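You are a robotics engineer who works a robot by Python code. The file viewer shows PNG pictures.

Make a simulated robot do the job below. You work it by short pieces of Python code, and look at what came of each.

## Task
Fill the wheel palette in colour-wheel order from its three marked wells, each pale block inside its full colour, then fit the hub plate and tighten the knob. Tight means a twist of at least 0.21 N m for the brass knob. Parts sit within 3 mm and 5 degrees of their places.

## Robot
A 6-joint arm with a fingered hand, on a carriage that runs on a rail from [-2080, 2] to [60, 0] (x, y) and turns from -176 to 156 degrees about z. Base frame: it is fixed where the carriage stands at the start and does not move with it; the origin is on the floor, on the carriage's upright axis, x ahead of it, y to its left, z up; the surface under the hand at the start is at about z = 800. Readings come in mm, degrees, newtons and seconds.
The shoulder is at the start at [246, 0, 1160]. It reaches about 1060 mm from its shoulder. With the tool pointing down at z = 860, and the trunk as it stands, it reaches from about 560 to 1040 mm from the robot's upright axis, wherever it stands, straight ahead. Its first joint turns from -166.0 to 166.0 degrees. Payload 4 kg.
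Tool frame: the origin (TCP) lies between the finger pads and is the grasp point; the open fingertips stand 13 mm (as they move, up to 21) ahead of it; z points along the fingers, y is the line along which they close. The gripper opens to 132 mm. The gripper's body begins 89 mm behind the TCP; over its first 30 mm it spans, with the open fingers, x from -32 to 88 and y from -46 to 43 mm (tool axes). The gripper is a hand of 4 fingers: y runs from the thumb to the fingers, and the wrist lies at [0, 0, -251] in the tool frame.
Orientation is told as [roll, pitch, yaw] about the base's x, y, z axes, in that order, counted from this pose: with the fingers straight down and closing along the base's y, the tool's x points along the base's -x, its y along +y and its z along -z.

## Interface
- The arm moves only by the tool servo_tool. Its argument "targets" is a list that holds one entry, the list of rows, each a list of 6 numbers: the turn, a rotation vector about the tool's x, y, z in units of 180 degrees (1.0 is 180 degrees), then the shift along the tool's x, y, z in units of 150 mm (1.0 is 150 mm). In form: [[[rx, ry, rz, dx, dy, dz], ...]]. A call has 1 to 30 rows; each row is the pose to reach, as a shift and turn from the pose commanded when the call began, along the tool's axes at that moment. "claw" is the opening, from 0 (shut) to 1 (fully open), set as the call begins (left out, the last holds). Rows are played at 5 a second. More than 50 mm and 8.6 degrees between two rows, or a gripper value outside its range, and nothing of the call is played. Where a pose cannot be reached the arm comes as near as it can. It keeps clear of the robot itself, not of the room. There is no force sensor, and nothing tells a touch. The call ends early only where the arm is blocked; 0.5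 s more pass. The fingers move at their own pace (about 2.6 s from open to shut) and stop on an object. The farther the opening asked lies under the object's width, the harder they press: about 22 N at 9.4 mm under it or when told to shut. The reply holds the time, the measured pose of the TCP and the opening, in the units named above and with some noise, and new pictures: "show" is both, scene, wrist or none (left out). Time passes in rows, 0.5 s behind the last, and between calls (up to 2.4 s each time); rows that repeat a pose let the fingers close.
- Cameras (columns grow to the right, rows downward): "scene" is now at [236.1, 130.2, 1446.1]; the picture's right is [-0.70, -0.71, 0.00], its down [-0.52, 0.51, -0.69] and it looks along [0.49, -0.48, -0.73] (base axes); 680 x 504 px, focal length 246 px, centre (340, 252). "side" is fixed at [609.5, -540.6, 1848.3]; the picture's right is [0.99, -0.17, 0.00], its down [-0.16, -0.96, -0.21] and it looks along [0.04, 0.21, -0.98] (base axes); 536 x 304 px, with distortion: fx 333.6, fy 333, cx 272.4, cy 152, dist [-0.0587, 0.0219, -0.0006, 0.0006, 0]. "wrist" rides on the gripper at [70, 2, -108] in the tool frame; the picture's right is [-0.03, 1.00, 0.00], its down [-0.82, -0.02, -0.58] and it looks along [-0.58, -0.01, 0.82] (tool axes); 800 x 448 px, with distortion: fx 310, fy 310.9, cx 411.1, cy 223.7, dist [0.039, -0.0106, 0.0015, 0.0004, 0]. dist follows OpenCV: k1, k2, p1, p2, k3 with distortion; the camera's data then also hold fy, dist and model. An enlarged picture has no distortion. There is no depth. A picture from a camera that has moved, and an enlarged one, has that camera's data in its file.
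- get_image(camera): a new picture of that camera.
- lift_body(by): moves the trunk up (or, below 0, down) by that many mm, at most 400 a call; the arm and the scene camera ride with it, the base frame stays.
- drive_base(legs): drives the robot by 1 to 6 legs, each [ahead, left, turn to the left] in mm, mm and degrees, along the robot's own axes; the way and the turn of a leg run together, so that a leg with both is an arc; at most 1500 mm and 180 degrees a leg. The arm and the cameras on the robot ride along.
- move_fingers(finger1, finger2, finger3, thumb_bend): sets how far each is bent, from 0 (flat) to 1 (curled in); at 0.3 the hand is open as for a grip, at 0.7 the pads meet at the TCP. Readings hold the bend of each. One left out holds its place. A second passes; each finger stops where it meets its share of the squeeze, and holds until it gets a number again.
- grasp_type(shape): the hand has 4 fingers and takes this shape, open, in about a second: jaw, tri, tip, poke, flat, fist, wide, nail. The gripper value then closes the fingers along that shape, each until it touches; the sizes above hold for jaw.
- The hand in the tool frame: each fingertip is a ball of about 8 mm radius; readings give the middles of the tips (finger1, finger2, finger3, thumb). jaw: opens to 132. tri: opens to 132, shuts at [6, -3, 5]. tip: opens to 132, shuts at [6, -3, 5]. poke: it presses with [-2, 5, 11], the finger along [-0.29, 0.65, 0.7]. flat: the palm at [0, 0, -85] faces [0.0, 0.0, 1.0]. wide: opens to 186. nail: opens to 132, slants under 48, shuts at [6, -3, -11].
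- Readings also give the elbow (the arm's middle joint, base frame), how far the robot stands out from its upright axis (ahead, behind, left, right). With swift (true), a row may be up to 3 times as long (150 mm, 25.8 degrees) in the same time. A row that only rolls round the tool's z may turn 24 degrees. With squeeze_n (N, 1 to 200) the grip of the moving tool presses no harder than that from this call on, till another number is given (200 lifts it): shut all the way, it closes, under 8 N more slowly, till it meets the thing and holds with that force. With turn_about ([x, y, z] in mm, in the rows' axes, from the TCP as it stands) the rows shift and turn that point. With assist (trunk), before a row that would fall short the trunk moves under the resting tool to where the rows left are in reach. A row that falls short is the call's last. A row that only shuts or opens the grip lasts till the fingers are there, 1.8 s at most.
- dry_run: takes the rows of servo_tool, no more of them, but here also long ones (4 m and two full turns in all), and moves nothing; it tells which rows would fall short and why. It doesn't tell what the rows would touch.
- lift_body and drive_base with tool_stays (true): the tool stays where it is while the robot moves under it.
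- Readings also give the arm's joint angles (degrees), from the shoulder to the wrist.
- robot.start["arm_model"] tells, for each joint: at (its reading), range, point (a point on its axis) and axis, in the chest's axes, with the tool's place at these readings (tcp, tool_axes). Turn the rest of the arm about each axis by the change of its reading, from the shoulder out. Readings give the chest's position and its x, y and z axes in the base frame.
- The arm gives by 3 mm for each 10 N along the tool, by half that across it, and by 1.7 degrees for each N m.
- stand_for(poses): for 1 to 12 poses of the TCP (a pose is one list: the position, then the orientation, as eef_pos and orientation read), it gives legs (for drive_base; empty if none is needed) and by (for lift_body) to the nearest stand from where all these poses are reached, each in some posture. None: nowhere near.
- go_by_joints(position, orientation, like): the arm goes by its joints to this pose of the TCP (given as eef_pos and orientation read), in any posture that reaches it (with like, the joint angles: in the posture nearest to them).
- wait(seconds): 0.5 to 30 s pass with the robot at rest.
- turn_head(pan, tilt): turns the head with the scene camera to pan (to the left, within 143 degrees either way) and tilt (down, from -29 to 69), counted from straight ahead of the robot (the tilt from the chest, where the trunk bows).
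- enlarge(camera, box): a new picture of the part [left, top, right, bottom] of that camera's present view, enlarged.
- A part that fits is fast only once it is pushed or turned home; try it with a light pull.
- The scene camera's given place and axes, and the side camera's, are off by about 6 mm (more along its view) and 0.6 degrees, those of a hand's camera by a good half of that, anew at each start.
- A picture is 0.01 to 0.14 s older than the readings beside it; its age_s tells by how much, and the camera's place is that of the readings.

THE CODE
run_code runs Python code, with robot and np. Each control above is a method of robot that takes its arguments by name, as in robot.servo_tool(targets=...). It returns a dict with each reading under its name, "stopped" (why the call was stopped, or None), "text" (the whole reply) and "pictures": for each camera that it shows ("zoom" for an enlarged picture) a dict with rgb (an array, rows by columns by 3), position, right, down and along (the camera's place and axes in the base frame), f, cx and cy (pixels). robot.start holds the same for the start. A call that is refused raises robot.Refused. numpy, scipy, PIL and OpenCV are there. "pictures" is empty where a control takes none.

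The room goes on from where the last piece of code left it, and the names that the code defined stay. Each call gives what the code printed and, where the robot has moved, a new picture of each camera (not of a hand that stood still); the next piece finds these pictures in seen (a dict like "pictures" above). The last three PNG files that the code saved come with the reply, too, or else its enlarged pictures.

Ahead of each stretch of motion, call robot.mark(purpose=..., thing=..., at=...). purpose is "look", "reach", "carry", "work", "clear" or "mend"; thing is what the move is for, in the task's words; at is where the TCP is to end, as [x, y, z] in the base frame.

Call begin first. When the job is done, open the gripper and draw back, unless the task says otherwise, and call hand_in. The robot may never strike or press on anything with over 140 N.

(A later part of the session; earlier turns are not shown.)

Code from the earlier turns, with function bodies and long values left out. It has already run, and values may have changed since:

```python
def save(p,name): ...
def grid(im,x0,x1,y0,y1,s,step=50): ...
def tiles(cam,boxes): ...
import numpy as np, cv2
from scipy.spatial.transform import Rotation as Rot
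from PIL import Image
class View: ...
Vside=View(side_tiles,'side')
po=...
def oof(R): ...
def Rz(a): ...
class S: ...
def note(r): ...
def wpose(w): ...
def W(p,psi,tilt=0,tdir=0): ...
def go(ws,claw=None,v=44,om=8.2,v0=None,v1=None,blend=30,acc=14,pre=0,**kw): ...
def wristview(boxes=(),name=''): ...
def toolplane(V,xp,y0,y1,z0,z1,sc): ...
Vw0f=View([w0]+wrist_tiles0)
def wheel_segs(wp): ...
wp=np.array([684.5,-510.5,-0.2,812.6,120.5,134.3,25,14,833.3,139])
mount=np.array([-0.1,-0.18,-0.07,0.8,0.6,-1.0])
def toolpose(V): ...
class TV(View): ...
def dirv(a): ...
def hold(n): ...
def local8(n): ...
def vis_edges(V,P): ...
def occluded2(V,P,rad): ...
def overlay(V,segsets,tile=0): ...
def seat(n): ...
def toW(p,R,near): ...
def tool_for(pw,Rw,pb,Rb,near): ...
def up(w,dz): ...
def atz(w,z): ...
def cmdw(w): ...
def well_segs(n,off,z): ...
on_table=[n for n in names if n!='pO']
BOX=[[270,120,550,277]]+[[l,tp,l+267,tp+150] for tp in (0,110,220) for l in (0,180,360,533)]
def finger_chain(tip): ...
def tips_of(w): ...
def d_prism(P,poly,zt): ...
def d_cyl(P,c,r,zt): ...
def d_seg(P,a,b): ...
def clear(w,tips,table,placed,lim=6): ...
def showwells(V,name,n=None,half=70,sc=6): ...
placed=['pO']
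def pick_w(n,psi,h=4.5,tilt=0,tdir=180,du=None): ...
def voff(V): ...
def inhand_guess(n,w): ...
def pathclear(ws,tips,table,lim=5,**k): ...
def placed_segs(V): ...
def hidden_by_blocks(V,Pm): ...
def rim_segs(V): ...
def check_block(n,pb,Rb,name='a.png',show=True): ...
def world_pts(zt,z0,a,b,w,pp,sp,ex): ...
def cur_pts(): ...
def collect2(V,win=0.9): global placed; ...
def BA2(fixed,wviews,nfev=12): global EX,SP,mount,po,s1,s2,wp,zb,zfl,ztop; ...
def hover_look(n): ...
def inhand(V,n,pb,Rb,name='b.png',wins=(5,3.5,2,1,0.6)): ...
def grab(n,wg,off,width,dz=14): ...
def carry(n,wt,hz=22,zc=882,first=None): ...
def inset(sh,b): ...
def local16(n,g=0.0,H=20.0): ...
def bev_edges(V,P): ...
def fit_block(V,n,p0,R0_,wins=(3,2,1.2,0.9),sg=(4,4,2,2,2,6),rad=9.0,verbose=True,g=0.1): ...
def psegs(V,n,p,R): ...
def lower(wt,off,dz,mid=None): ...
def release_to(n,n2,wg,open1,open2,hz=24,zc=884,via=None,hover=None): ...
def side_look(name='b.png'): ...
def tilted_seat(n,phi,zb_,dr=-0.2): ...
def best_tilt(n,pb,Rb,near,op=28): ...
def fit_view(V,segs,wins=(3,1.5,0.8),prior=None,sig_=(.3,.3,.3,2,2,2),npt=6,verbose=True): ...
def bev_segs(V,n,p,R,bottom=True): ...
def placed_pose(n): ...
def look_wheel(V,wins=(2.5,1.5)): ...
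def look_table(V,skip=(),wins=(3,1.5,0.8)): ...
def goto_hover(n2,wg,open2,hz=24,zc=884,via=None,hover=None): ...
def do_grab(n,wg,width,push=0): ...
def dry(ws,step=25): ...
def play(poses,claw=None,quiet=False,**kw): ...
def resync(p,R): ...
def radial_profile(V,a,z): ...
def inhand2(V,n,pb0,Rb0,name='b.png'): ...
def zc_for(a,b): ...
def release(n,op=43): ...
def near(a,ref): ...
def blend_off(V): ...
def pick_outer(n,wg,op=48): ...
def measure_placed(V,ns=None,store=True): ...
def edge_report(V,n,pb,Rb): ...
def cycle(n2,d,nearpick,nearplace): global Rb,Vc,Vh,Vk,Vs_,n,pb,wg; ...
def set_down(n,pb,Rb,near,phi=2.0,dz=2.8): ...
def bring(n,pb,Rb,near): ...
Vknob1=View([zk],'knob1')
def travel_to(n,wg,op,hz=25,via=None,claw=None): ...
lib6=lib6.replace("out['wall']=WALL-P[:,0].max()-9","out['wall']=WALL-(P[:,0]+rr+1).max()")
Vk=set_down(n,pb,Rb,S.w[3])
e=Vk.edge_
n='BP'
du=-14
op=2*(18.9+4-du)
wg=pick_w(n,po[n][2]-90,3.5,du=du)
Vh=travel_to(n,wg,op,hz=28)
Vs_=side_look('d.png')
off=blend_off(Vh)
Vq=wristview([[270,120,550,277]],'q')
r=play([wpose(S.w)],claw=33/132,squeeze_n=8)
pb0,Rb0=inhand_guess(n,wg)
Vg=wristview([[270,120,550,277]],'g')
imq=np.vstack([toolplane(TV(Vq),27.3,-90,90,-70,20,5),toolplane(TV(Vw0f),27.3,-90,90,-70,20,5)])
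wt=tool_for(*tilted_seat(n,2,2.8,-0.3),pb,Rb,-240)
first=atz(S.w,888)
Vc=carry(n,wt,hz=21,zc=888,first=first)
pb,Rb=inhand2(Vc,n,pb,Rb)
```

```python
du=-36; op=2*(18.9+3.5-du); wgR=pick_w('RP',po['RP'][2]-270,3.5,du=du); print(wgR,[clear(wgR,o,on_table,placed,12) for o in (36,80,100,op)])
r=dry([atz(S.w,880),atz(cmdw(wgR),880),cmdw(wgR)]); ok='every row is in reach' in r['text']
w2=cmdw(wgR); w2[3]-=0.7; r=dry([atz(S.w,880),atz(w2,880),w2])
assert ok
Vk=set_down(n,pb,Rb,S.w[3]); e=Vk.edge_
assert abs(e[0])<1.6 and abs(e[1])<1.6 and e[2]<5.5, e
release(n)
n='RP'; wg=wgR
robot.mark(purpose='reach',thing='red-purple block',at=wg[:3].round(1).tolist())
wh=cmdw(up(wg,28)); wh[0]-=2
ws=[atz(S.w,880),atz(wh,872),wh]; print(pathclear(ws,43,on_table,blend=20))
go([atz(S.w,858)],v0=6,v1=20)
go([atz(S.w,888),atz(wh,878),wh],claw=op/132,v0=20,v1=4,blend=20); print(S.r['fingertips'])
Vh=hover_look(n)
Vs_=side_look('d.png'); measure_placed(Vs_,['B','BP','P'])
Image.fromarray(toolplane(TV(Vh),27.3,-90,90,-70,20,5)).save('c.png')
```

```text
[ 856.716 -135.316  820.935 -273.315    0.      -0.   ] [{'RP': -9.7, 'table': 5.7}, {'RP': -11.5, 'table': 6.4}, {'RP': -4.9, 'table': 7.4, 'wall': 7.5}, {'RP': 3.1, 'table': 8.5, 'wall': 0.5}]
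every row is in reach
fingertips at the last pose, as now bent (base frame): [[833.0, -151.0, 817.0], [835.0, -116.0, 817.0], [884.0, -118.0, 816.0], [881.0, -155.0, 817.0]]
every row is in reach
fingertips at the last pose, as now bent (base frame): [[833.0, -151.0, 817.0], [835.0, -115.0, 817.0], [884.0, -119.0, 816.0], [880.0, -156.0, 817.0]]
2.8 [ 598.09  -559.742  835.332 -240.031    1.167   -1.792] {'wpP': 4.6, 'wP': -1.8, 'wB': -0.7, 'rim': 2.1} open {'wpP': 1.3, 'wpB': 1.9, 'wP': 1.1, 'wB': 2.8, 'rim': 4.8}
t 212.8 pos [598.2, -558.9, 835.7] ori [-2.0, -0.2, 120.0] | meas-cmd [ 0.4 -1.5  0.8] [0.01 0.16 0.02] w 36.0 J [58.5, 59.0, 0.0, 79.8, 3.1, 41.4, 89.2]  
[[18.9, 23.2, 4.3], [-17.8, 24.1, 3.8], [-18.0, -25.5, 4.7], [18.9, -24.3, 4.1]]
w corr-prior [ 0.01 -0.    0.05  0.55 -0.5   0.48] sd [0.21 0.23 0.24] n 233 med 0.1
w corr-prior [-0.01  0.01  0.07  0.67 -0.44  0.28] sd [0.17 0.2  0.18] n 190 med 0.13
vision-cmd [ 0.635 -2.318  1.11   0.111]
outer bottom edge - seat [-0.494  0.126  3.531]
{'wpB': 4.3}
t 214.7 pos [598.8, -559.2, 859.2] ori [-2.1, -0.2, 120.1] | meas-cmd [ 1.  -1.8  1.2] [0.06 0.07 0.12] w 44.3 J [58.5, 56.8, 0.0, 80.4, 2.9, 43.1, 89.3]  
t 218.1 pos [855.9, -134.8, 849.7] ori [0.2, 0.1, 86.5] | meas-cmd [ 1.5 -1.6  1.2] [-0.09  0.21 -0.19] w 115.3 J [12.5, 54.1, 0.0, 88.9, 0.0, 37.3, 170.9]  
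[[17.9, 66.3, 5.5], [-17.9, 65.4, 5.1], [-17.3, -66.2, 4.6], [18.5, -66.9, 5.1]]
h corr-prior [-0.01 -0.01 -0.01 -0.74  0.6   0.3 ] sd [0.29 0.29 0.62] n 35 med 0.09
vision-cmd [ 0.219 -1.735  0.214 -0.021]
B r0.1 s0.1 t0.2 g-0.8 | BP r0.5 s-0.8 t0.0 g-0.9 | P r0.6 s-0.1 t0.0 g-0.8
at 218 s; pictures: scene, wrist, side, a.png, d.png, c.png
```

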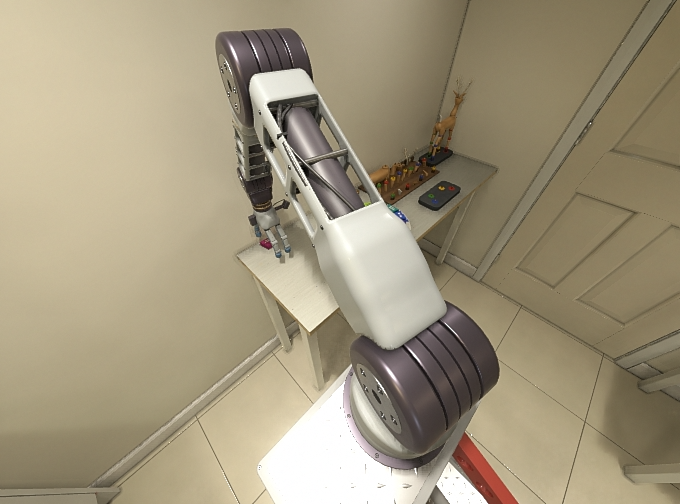

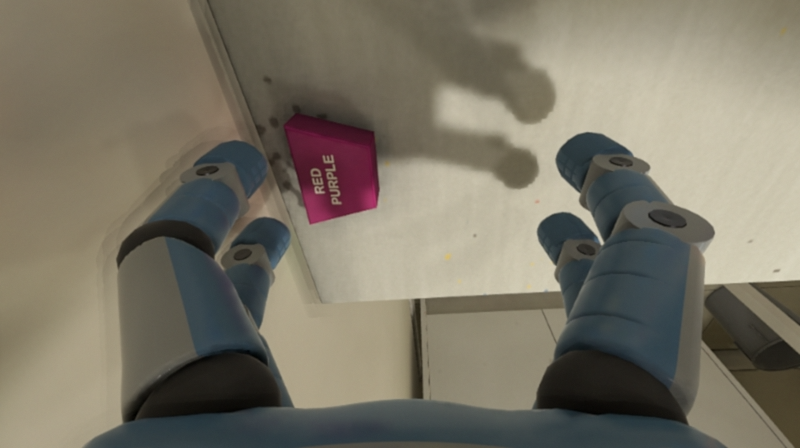

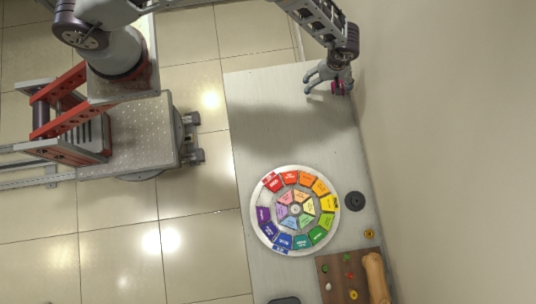

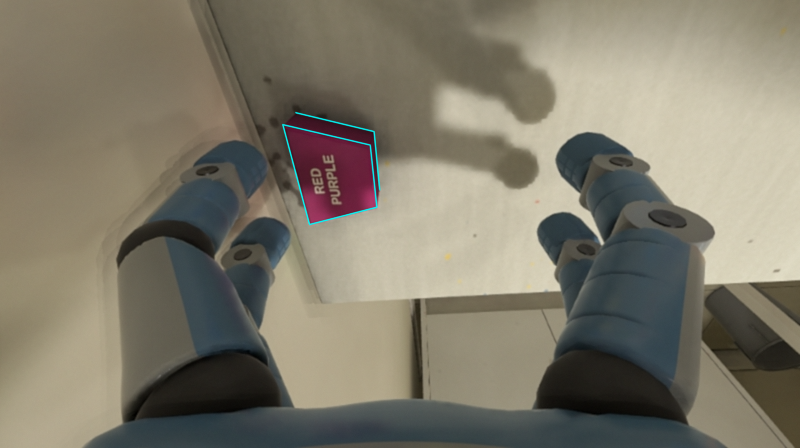

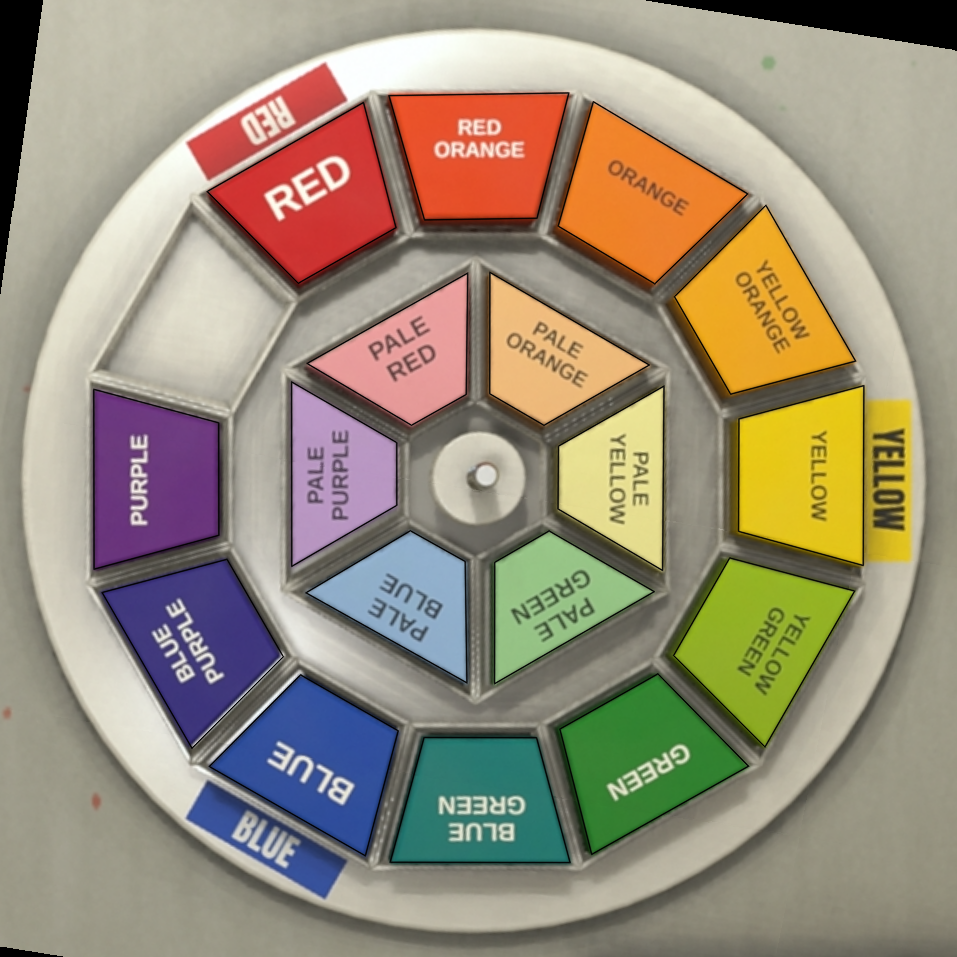

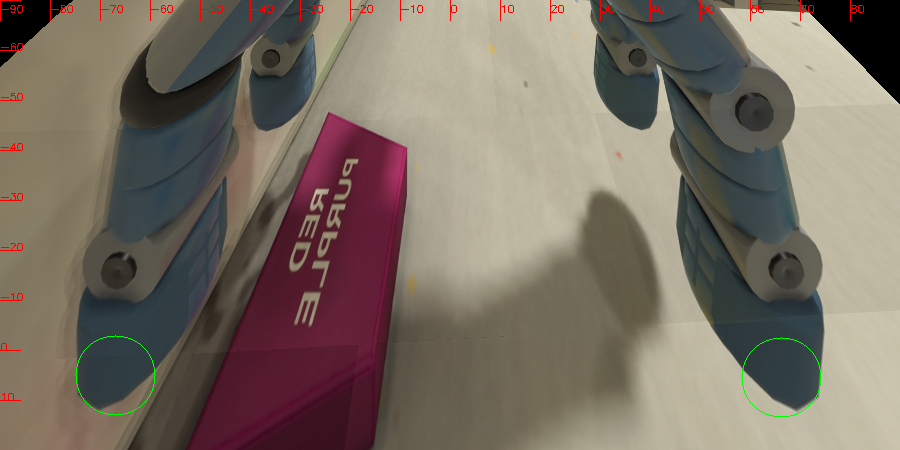

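```python
off=blend_off(Vh); wg2=wg.copy(); wg2[0]-=0.7
go([up(wg2-off,16),wg2-off],v=10,v0=5,v1=4,blend=8)
r=play([wpose(S.w)]*2,claw=33/132,squeeze_n=8); print(r['fingertips'])
if r['width']>39: r=play([wpose(S.w)]*2); print(r['fingertips'])
on_table.remove(n)
pb0,Rb0=inhand_guess(n,wg); pb0[2]-=0.8; pb0[:2]=[0,0.3]
Vg=wristview([[270,120,550,277]],'g'); pb,Rb=inhand2(Vg,n,pb0,Rb0,'c.png')
```

```text
t 219.4 pos [858.2, -134.9, 821.6] ori [0.2, 0.1, 86.5] | meas-cmd [ 2.4 -1.4  0.9] [-0.09  0.21 -0.2 ] w 115.3 J [12.5, 57.1, 0.0, 87.8, 0.0, 35.3, 170.9]  
t 220.7 pos [858.4, -135.3, 822.0] ori [0.2, 0.1, 86.5] | meas-cmd [ 2.6 -1.8  1.3] [-0.09  0.21 -0.2 ] w 59.3 J [12.5, 57.1, 0.0, 87.7, 0.0, 35.4, 170.9]  
[[17.8, 32.6, 4.6], [-17.9, 32.4, 5.5], [-17.9, -33.5, 4.9], [17.9, -42.1, 4.5]]
t 221.6 pos [858.3, -135.3, 821.8] ori [0.2, 0.1, 86.5] | meas-cmd [ 2.5 -1.8  1.1] [-0.09  0.21 -0.2 ] w 35.5 J [12.5, 57.1, 0.0, 87.8, 0.0, 35.4, 170.9]  
[[18.1, 22.0, 4.5], [-17.6, 17.8, 4.2], [-18.0, -20.7, 5.0], [17.9, -29.2, 4.7]]
RP fit d [  3.78  -0.42   0.27  -0.23   0.27 -12.35] sd [0.14 0.08 0.23 0.41 0.38 0.28] inl 57 / 76
in hand [ 3.78  -0.122  0.973]
at 222 s; pictures: scene, wrist, side, c.png
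```

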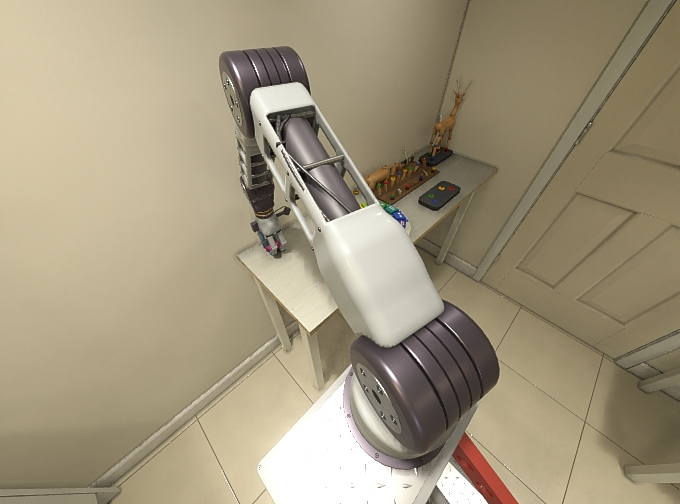

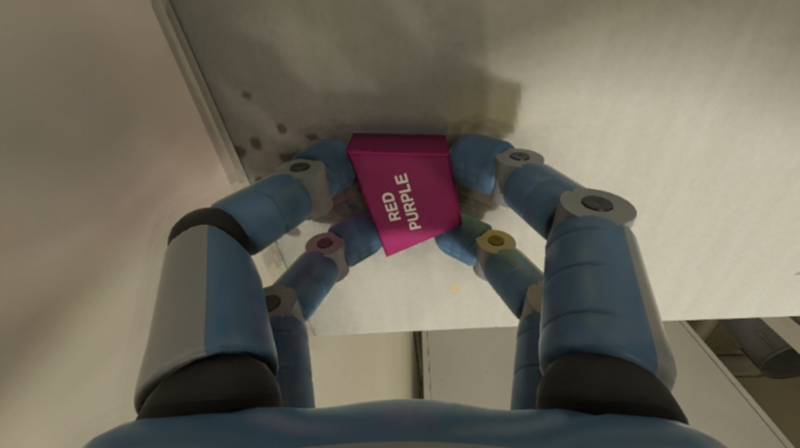

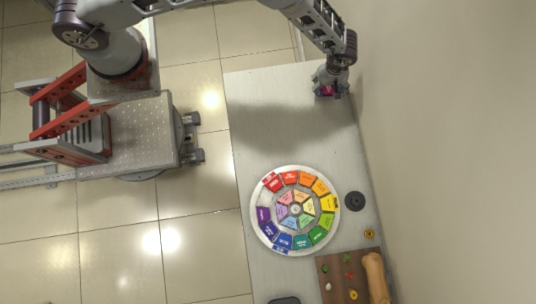

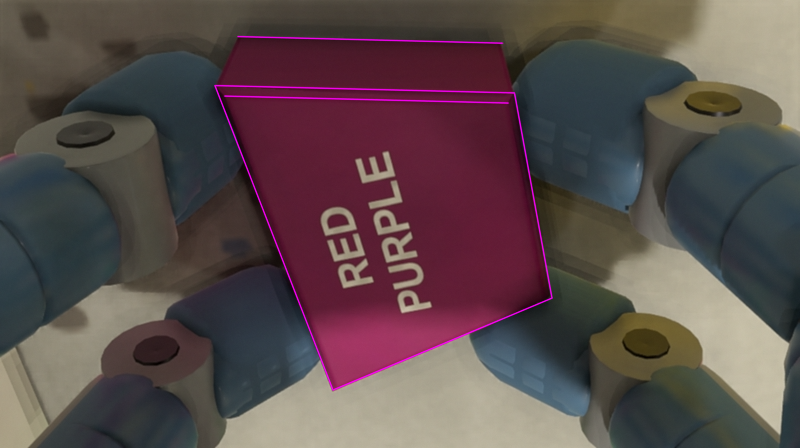

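```python
p,R=wpose(S.w); pwb=p+R@pb; Rwb=R@Rb; thb=np.degrees(np.arctan2(Rwb[1,0],Rwb[0,0])); print(pwb,thb)
w=W([pwb[0],pwb[1],S.w[2]-0.3],near(thb+90,S.w[3])); pw_,Rw_=wpose(w); w[:3]-=Rw_@[0.5,0,0]; print(w,S.w)
robot.mark(purpose='mend',thing='red-purple block',at=w[:3].round(1).tolist())
go([w],claw=52/132,pre=3,v=30,om=5.5)
r=play([wpose(S.w)],claw=33/132,squeeze_n=8); print(r['fingertips'])
pb0,Rb0=np.array([0.5,0,0.7]),wpose(S.w)[1].T@Rz(thb)
Vg=wristview([[270,120,550,277]],'g'); pb,Rb=inhand2(Vg,n,pb0,Rb0,'c.png')
```

```text
[ 855.748 -137.256  819.698] 9.049749432065353
[ 855.67  -136.762  820.371 -260.95     0.       0.   ] [ 855.845 -133.475  820.671 -273.302    0.       0.   ]
t 224.7 pos [857.0, -138.7, 820.9] ori [0.2, 0.0, 98.8] | meas-cmd [ 1.3 -1.9  0.5] [-0.03  0.2  -0.25] w 52.4 J [12.7, 57.1, 0.0, 87.6, -0.1, 35.4, 158.5]  
t 226.0 pos [857.0, -138.9, 820.6] ori [0.1, 0.0, 98.8] | meas-cmd [ 1.3 -2.1  0.2] [-0.02  0.1  -0.25] w 36.6 J [12.8, 57.1, 0.0, 87.6, -0.1, 35.4, 158.5]  
[[17.8, 23.9, 4.5], [-18.5, 24.0, 4.2], [-18.1, -23.5, 4.7], [17.9, -25.2, 4.4]]
RP fit d [ 0.66 -0.4  -0.14 -0.32  0.28 -1.19] sd [0.17 0.08 0.25 0.43 0.4  0.33] inl 52 / 74
in hand [ 1.162 -0.397  0.557]
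at 226 s; pictures: scene, wrist, side, c.png
```

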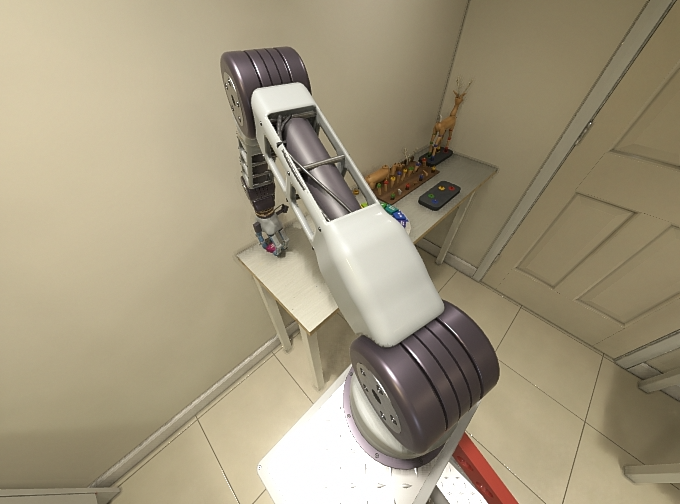

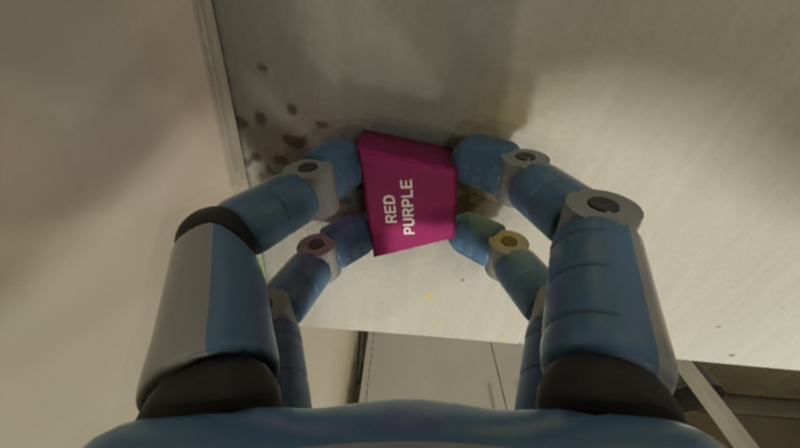

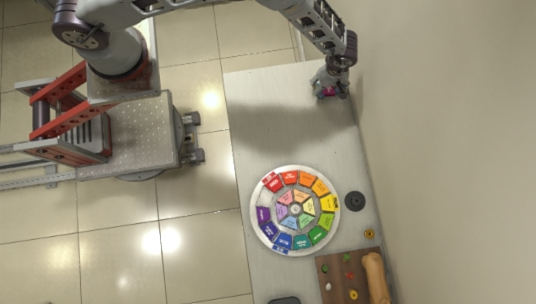

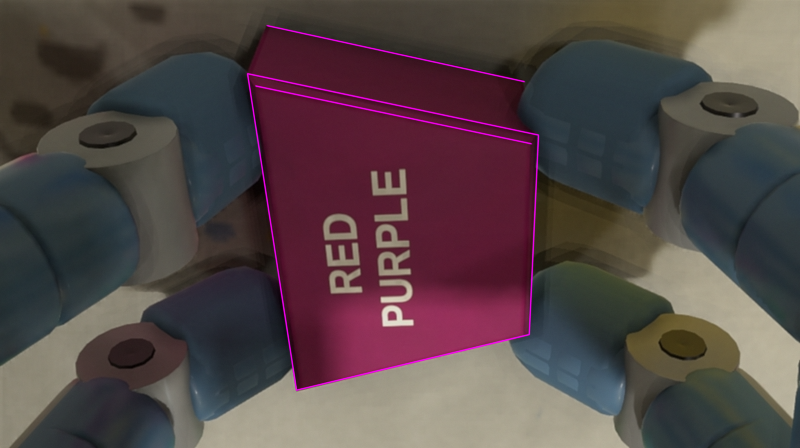

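```python
wt=tool_for(*tilted_seat(n,2,2.8,-0.3),pb,Rb,-120); print(wt)
first=atz(S.w,870); first[0]-=10
Vc=carry(n,wt,hz=21,zc=868,first=first); pb,Rb=inhand2(Vc,n,pb,Rb)
Vk=set_down(n,pb,Rb,S.w[3])
```

```text
[ 599.244 -464.08   835.389 -121.223   -1.084   -1.315]
{}
t 230.8 pos [598.7, -463.4, 856.8] ori [1.7, -0.4, -121.3] | meas-cmd [-0.2 -1.4  0.8] [-0.14  0.07 -0.07] w 36.6 J [52.7, 48.9, 0.0, 99.9, 0.5, 29.6, -21.9]  
[[17.8, 23.9, 4.5], [-18.5, 24.0, 4.2], [-18.1, -23.5, 4.7], [17.9, -25.2, 4.4]]
w corr-prior [ 0.03  0.02 -0.03 -0.27  0.17 -0.63] sd [0.22 0.25 0.23] n 228 med 0.14
w corr-prior [ 0.03  0.02 -0.03 -0.3   0.19 -0.7 ] sd [0.19 0.23 0.18] n 177 med 0.11
vision-cmd [-0.048 -1.465  0.662  0.032]
RP fit d [ 0.36  0.05 -0.37 -0.15  0.42 -0.5 ] sd [0.15 0.07 0.22 0.41 0.36 0.28] inl 57 / 72
in hand [ 1.521 -0.349  0.191]
2.8 [ 599.014 -464.363  835.034 -121.728   -1.362   -0.964] {'wpR': 2.5, 'wP': -3.6, 'wR': 1.6, 'rim': 1.8} open {'wpP': 1.3, 'wpR': -2.1, 'wP': 1.0, 'wR': 4.7, 'rim': 3.5}
t 232.0 pos [600.3, -464.2, 835.6] ori [1.7, -0.4, -121.7] | meas-cmd [ 1.3 -1.5  1. ] [ 0.13 -0.27  0.06] w 36.6 J [52.7, 51.1, 0.0, 99.2, 0.5, 27.8, -21.4]  
[[17.8, 23.9, 4.5], [-18.5, 24.0, 4.2], [-18.1, -23.5, 4.7], [17.9, -25.2, 4.4]]
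w corr-prior [ 0.01 -0.   -0.02 -1.08 -0.63 -0.46] sd [0.21 0.23 0.22] n 212 med 0.13
w corr-prior [ 0.02  0.01 -0.03 -1.15 -0.59 -0.48] sd [0.18 0.21 0.19] n 156 med 0.11
vision-cmd [ 1.1   -2.324  1.979  0.127]
outer bottom edge - seat [-1.685 -0.007  4.276]
at 232 s; pictures: scene, wrist, side, b.png, a.png
```

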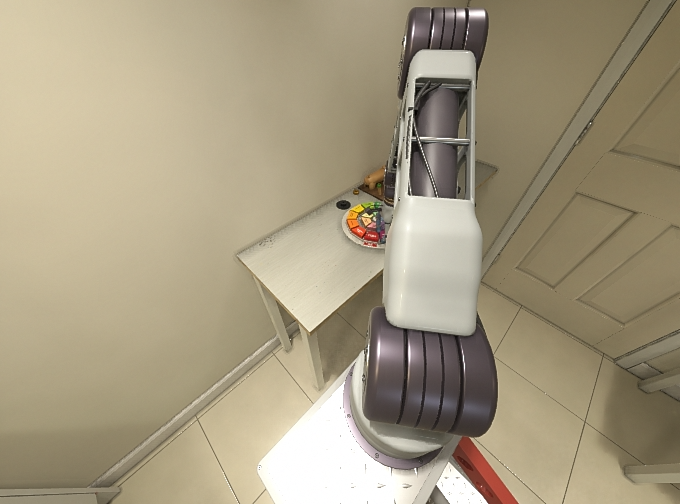

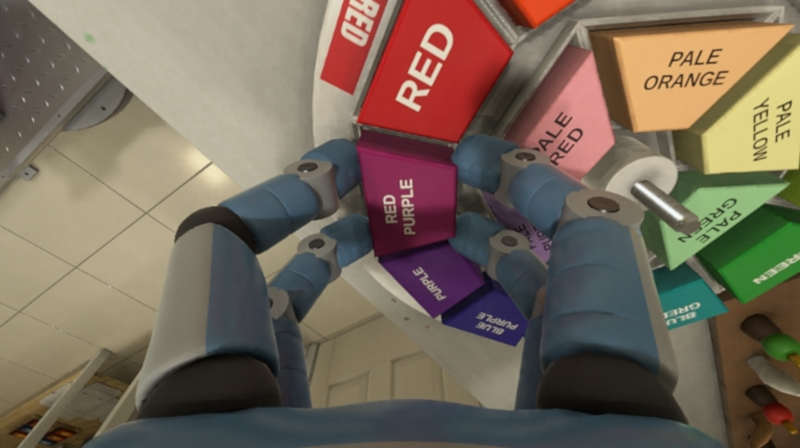

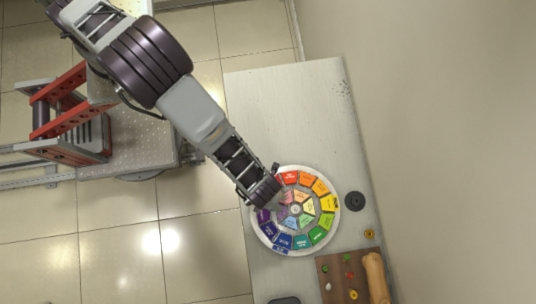

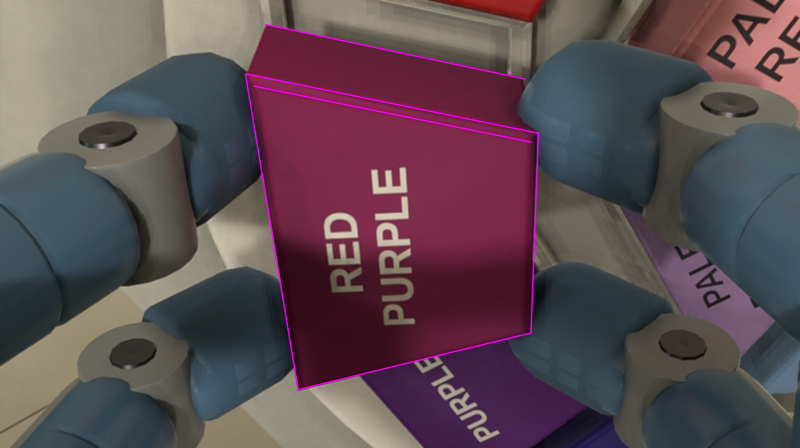

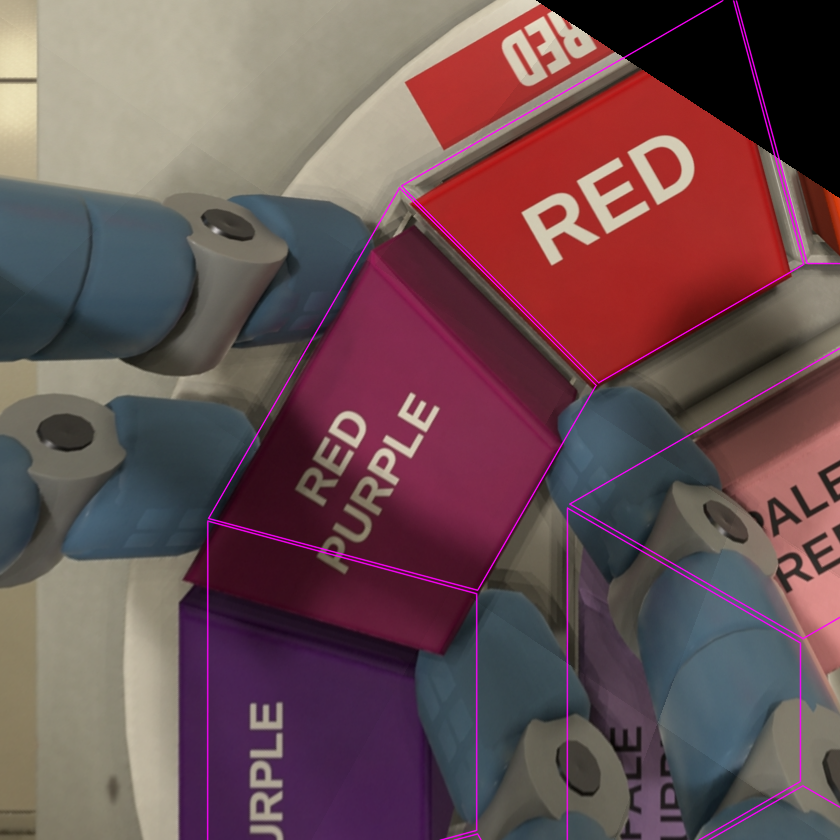

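```python
robot.mark(purpose='clear',thing='red-purple block',at=atz(S.w,890)[:3].round(1).tolist())
w=S.w.copy(); w[:3]+=1.5*dirv(150)
play([wpose(w)]*3,claw=42/132,quiet=True); S.w=w; placed.append('RP')
w1=atz(S.w,892); w1[4:]=0; w1[:2]+=[10,5]; w1[3]+=8
go([up(S.w,20),w1],v0=6,v1=8,blend=15)
Vk=wristview(BOX,'w'); Vk.corr=mount.copy(); look_wheel(Vk)
fit_block(Vk,'RP',*seat('RP'),wins=(2,1.2,0.8),sg=(4,4,4,6,6,6),bottom=False); showwells(Vk,'a.png','RP',80,5)
r=robot.stand_for(poses=[[874,-515,818,0,0,-30],[862,-620,816,0,0,-90],[684.5,-512,860,0,0,-30]]); print(r['text'])
Vt=View(tiles('side',[[320,tp,409,tp+50] for tp in (180,215,250)]),'side'); Vt.corr=Vside.corr.copy()
Image.fromarray(grid(Vt.ortho(780,950,-760,-470,812,3.4),780,950,-760,-470,3.4,20)).save('b.png')
ims=[grid(V.ortho(860,940,-660,-580,812,7),860,940,-660,-580,7,10) for V in (Vt,Vknob1)]
Image.fromarray(np.hstack(ims)).save('c.png')
```

```text
t 234.4 pos [607.9, -458.7, 892.3] ori [0.0, -0.2, -113.8] | meas-cmd [ 0.2 -1.8  0.3] [-0.18  0.08 -0.05] w 43.1 J [51.5, 45.9, 0.0, 98.4, -0.3, 35.6, -27.5]  
w corr-prior [ 0.02  0.05 -0.09 -0.04  0.09  0.32] sd [0.24 0.27 0.21] n 316 med 0.16
w corr-prior [ 0.01  0.06 -0.1  -0.01  0.05  0.4 ] sd [0.21 0.25 0.18] n 245 med 0.14
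vision-cmd [ 0.885 -2.447  0.324  0.026]
RP fit d [ 1.38  1.86  4.77  5.19 -1.04  0.12] sd [0.12 0.16 0.4  0.65 0.64 0.2 ] inl 61 / 63
legs: [[63.3, -0.1, 0.0], [0.0, 0.0, -30.0]]
by: -100.0
at 234 s; pictures: scene, wrist, side, a.png, b.png, c.png
```

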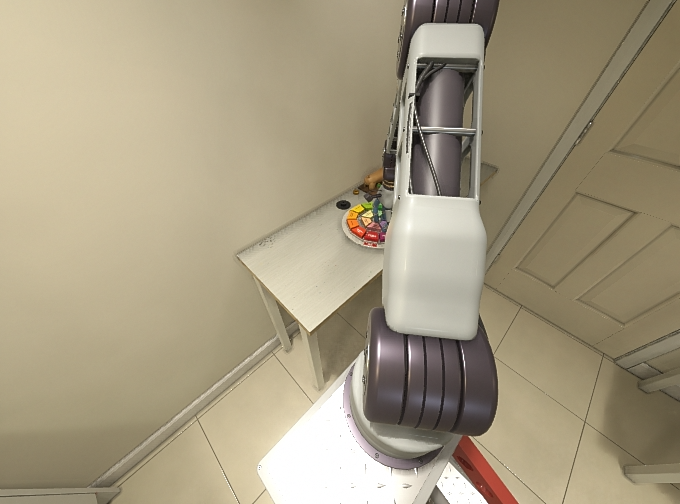

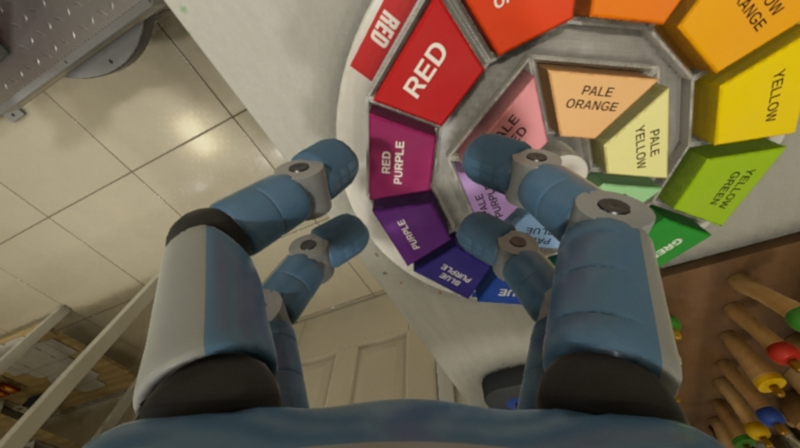

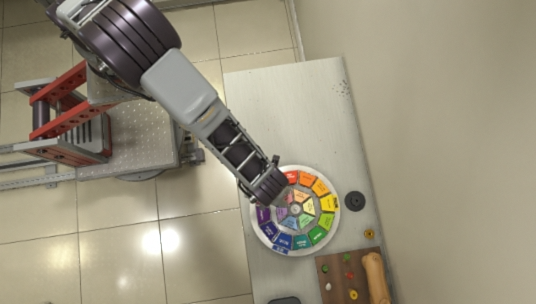

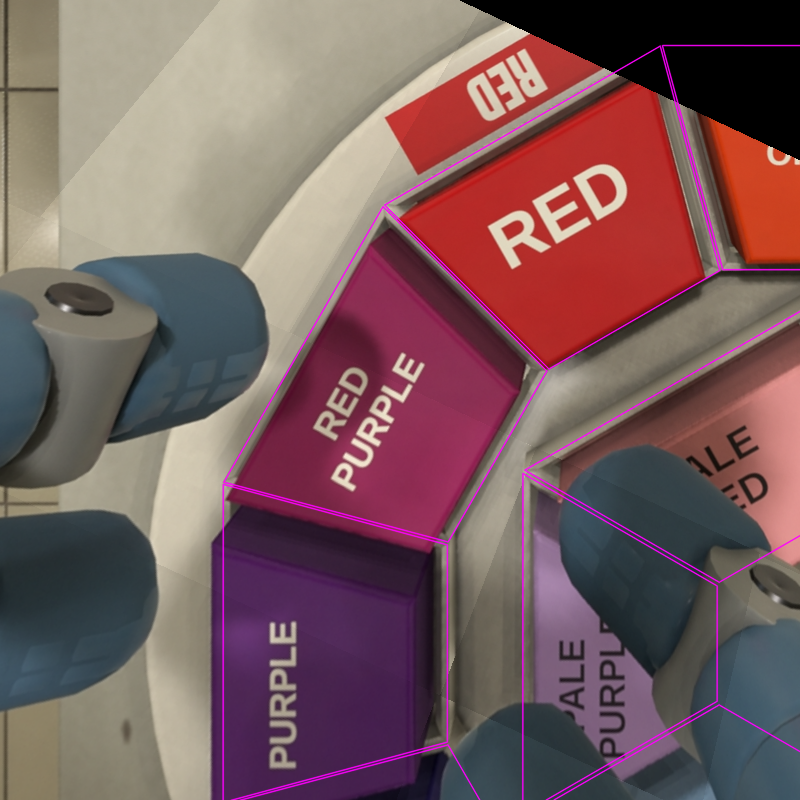

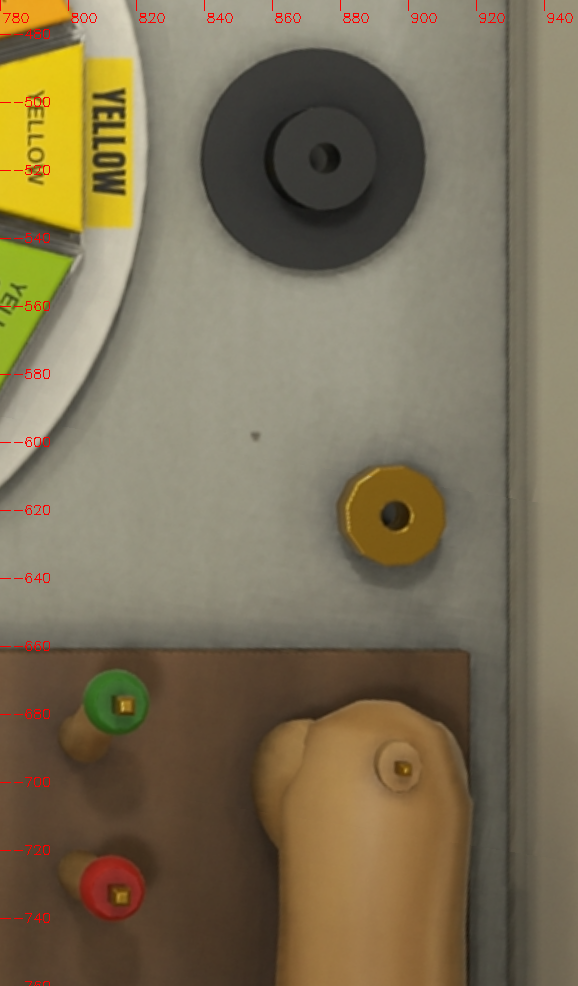

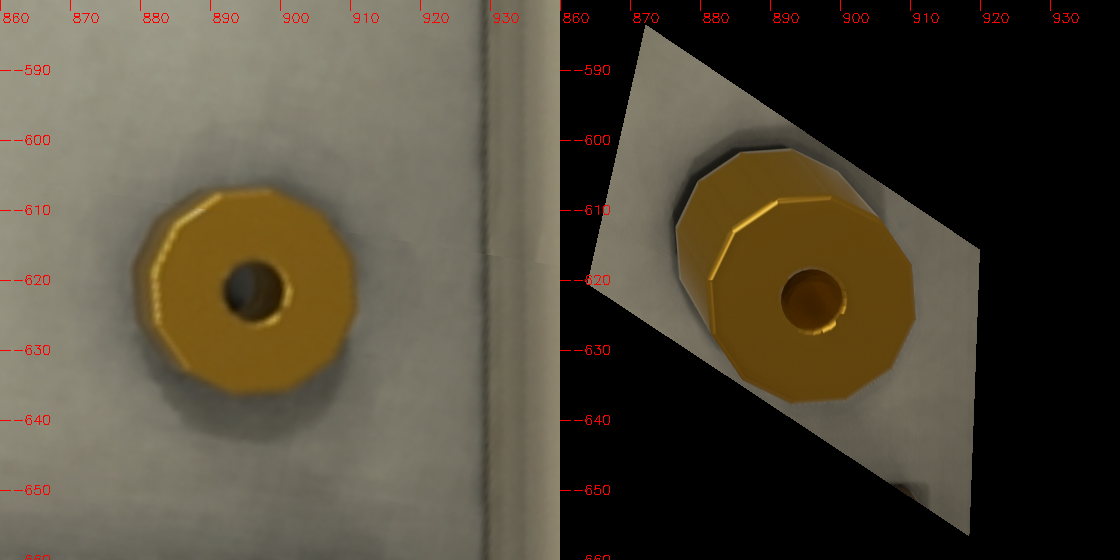

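```python
z=robot.enlarge(camera='wrist',box=[310,90,510,230])['pictures']['zoom']; Vz=View([z]); Vz.R0=Vk.R0; Vz.p0=Vk.p0; Vz.corr=Vk.corr.copy()
segs=[]
for m in ('RP','P','R'): segs+=[s_[:2] for s_ in bev_segs(Vz,m,*placed_pose(m),bottom=False)]
Image.fromarray(np.vstack([z['rgb'],overlay(Vz,[(segs,(0,255,0))])])).save('a.png')
save(robot.enlarge(camera='scene',box=[340,200,400,250])['pictures']['zoom'],'b.png')
```

```text
at 234 s; pictures: a.png, b.png
```

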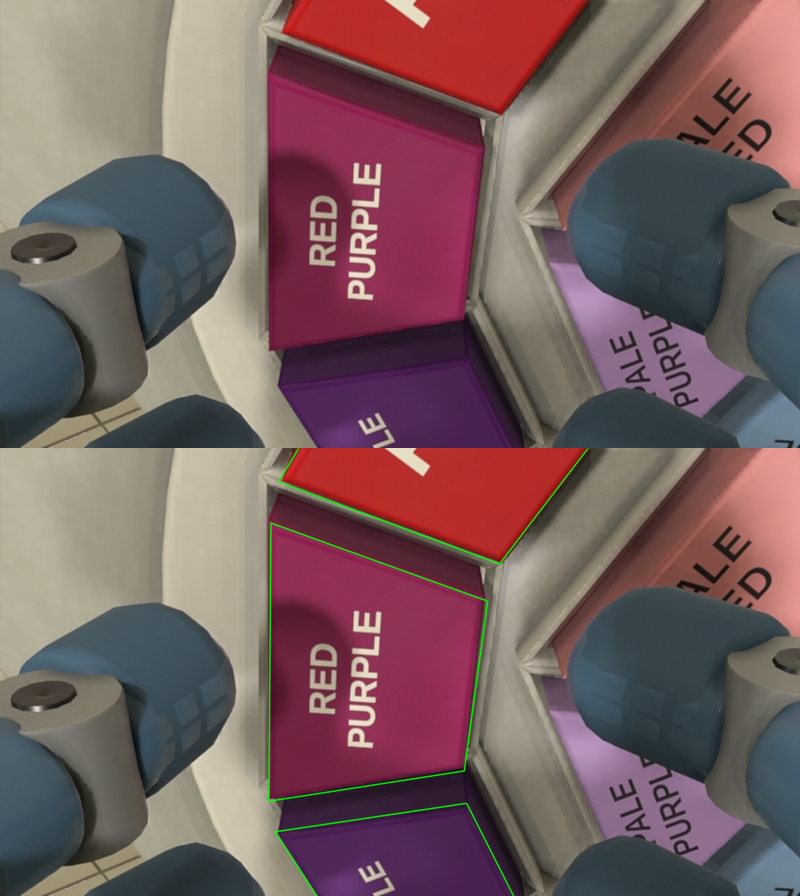

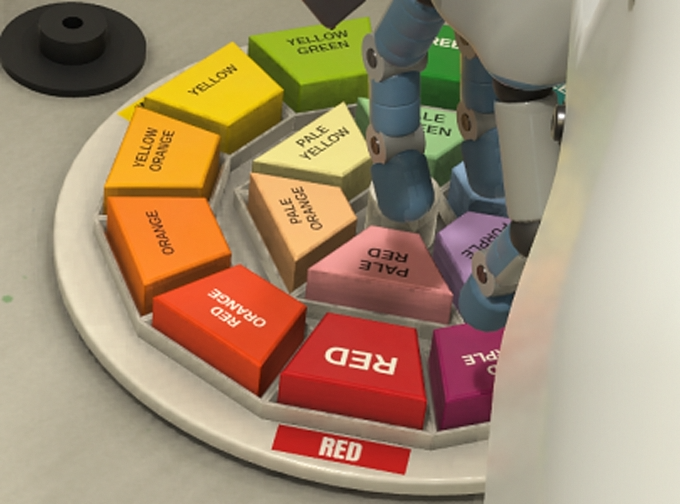

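```python
PL=np.array([874.6,-516.5])
robot.mark(purpose='reach',thing='hub plate',at=[874.6,-516.5,819.0])
r=robot.drive_base(legs=[[56,0,0],[0,0,-33]],tool_stays=True); note(r); print(r['text'])
```

```text
clock: 240.9
eef_pos: [611.5, -454.9, 892.9]
orientation: [0.1, -0.2, -113.5]
width: 43.4
shape: jaw
bend: [0.58, 0.58, 0.58, 0.57]
fingertips: [[17.9, 29.4, 4.7], [-18.3, 28.3, 5.0], [-18.2, -28.2, 4.7], [16.8, -29.6, 5.0]]
joint angles: [10.0, 37.2, 0.0, 119.5, -0.3, 23.2, -18.9]
elbow: [474.0, -328.2, 1473.5]
trunk travel left (down, up): [-475.0, 153.0]
robot x, y, heading: [55.2, -0.6, -32.8]
stands out: [781.0, 2063.0, 242.0, 1386.0]
chest position: [263.8, -132.5, 1158.8]
chest axes: [[0.8418, -0.5398, 0.0], [0.5398, 0.8418, -0.0001], [0.0, 0.0001, 1.0]]
head pan, tilt: [-44.7, 46.6]
at 241 s; pictures: scene, wrist, side
```

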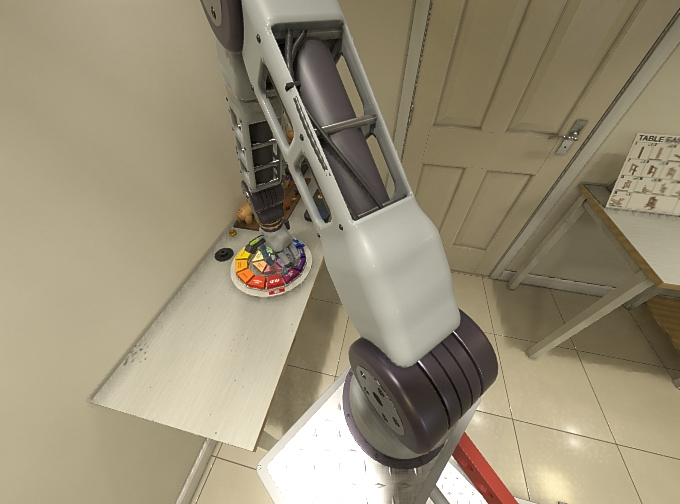

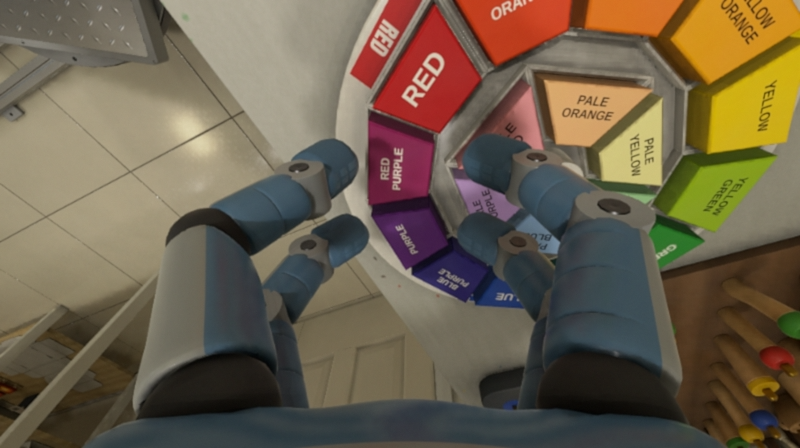

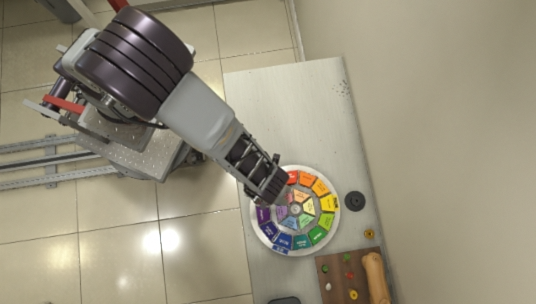

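```python
Vn=wristview(BOX,'n'); Vn.corr=mount.copy()
segs=[s_ for m in placed for s_ in bev_segs(Vn,m,*placed_pose(m),bottom=False)]+[tuple(x) for x in wheel_segs(wp)[[1,4,7]]]
fit_view(Vn,segs,wins=(6,4,2.5,1.5,1.0),prior=mount.copy(),sig_=(.3,.3,.3,4,4,4),npt=8)
pv,Rv=toolpose(Vn); print('vision',pv,oof(Rv),'reading',Vn.tp,oof(Vn.tR)); print('before',toolpose(Vk)[0],oof(toolpose(Vk)[1]),Vk.tp)
Rc,pc_=Vn.pose(); keep=Vn.corr.copy(); Vn.corr=mount.copy(); Rr,pr_=Vn.pose(); Vn.corr=keep
print('camera vision-reading',pc_-pr_,np.degrees(Rot.from_matrix(Rc.T@Rr).as_rotvec()))
Image.fromarray(overlay(Vn,[([s_[:2] for s_ in segs],(0,255,0))],-1)).save('a.png')
```

```text
n corr-prior [ 0.14  0.05 -0.1  -0.25  1.12 -0.13] sd [0.29 0.4  0.23] n 321 med 0.16
vision [ 610.837 -456.204  892.439] [   0.121   -0.072 -113.308] reading [ 611.5 -454.9  892.9] [   0.1   -0.2 -113.5]
before [ 608.588 -459.381  892.324] [   0.069   -0.266 -113.721] [ 607.9 -458.7  892.3]
camera vision-reading [-0.576 -0.651  0.755] [ 0.138 -0.046  0.116]
at 241 s; pictures: a.png
```

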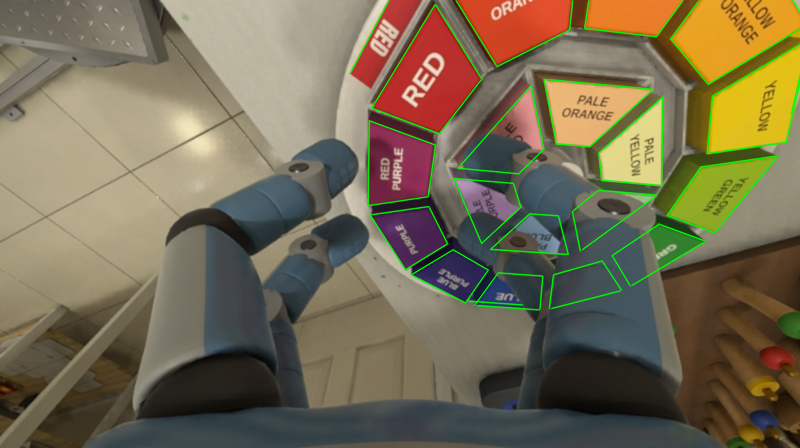

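```python
resync(pv,Rv); bias=np.zeros(3); MEAN=np.zeros(6)
wh=W([PL[0]-1,PL[1],848],-30); print(clear(W([*PL,819],-30),30,[],placed,15))
ws=[W([720,-480,892],-75),W([PL[0]-8,PL[1],878],-32),wh]
pc=pathclear(ws,43,[],lim=12,blend=40); print(pc)
r=dry(ws); assert 'every row is in reach' in r['text'] and min(pc.values())>3
go(ws,claw=30/132,blend=40,v1=4)
Vp=wristview(BOX,'p'); Vp.corr=mount.copy(); look_wheel(Vp,wins=(3.5,2,1.5))
Vs_=side_look('d.png'); measure_placed(Vs_)
ims=[grid(V.ortho(825,925,-565,-465,814.4,6),825,925,-565,-465,6,10) for V in (Vt,Vp)]
Image.fromarray(np.hstack(ims)).save('c.png')
```

```text
{'table': 3.7, 'wall': 11.0, 'wallbody': 6.0}
{'wallbody': 7.0, 'wall': 11.2}
every row is in reach
fingertips at the last pose, as now bent (base frame): [[873.0, -482.0, 843.0], [904.0, -500.0, 843.0], [876.0, -549.0, 843.0], [844.0, -532.0, 843.0]]
t 244.4 pos [874.3, -515.5, 847.4] ori [-0.3, 0.1, -30.1] | meas-cmd [ 0.7  1.  -0.6] [-0.21  0.24 -0.1 ] w 29.8 J [-0.7, 65.2, 0.0, 63.1, -0.3, 51.7, -91.7]  
p corr-prior [-0.01  0.01  0.02  1.13  0.03  0.55] sd [0.36 0.32 0.49] n 43 med 0.13
p corr-prior [-0.01  0.01  0.03  1.14  0.04  0.56] sd [0.3  0.28 0.4 ] n 34 med 0.12
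vision-cmd [ 0.186  0.113 -1.184 -0.04 ]
pO r-0.4 s0.6 t-0.1 g-0.5 | pG r-0.0 s1.2 t-0.1 g-0.4 | pP r0.6 s-1.3 t0.0 g-0.6 | pY r-0.3 s0.4 t-0.4 g-0.6 | pB r-0.3 s-0.3 t0.7 g-0.6 | pR r0.1 s-0.6 t-0.3 g-0.7 | RO r1.0 s0.0 t0.1 g-0.7 | YO r0.6 s1.2 t-0.0 g-0.6 | P r0.9 s0.4 t-0.4 g-0.4 | Y r0.4 s1.1 t-0.1 g-0.5 | O r-0.1 s0.3 t-0.8 g-0.6 | R r0.6 s0.3 t-0.3 g-0.9 | G r0.1 s0.1 t-1.0 g-0.4 | YG r-0.4 s0.7 t-0.4 g-0.7 | BG r0.3 s0.4 t-0.1 g-0.6 | B r0.3 s0.2 t0.1 g-0.7 | BP r0.7 s-0.4 t-0.5 g-0.5 | RP r0.5 s-1.5 t1.4 g-0.8
at 244 s; pictures: scene, wrist, side, d.png, c.png
```

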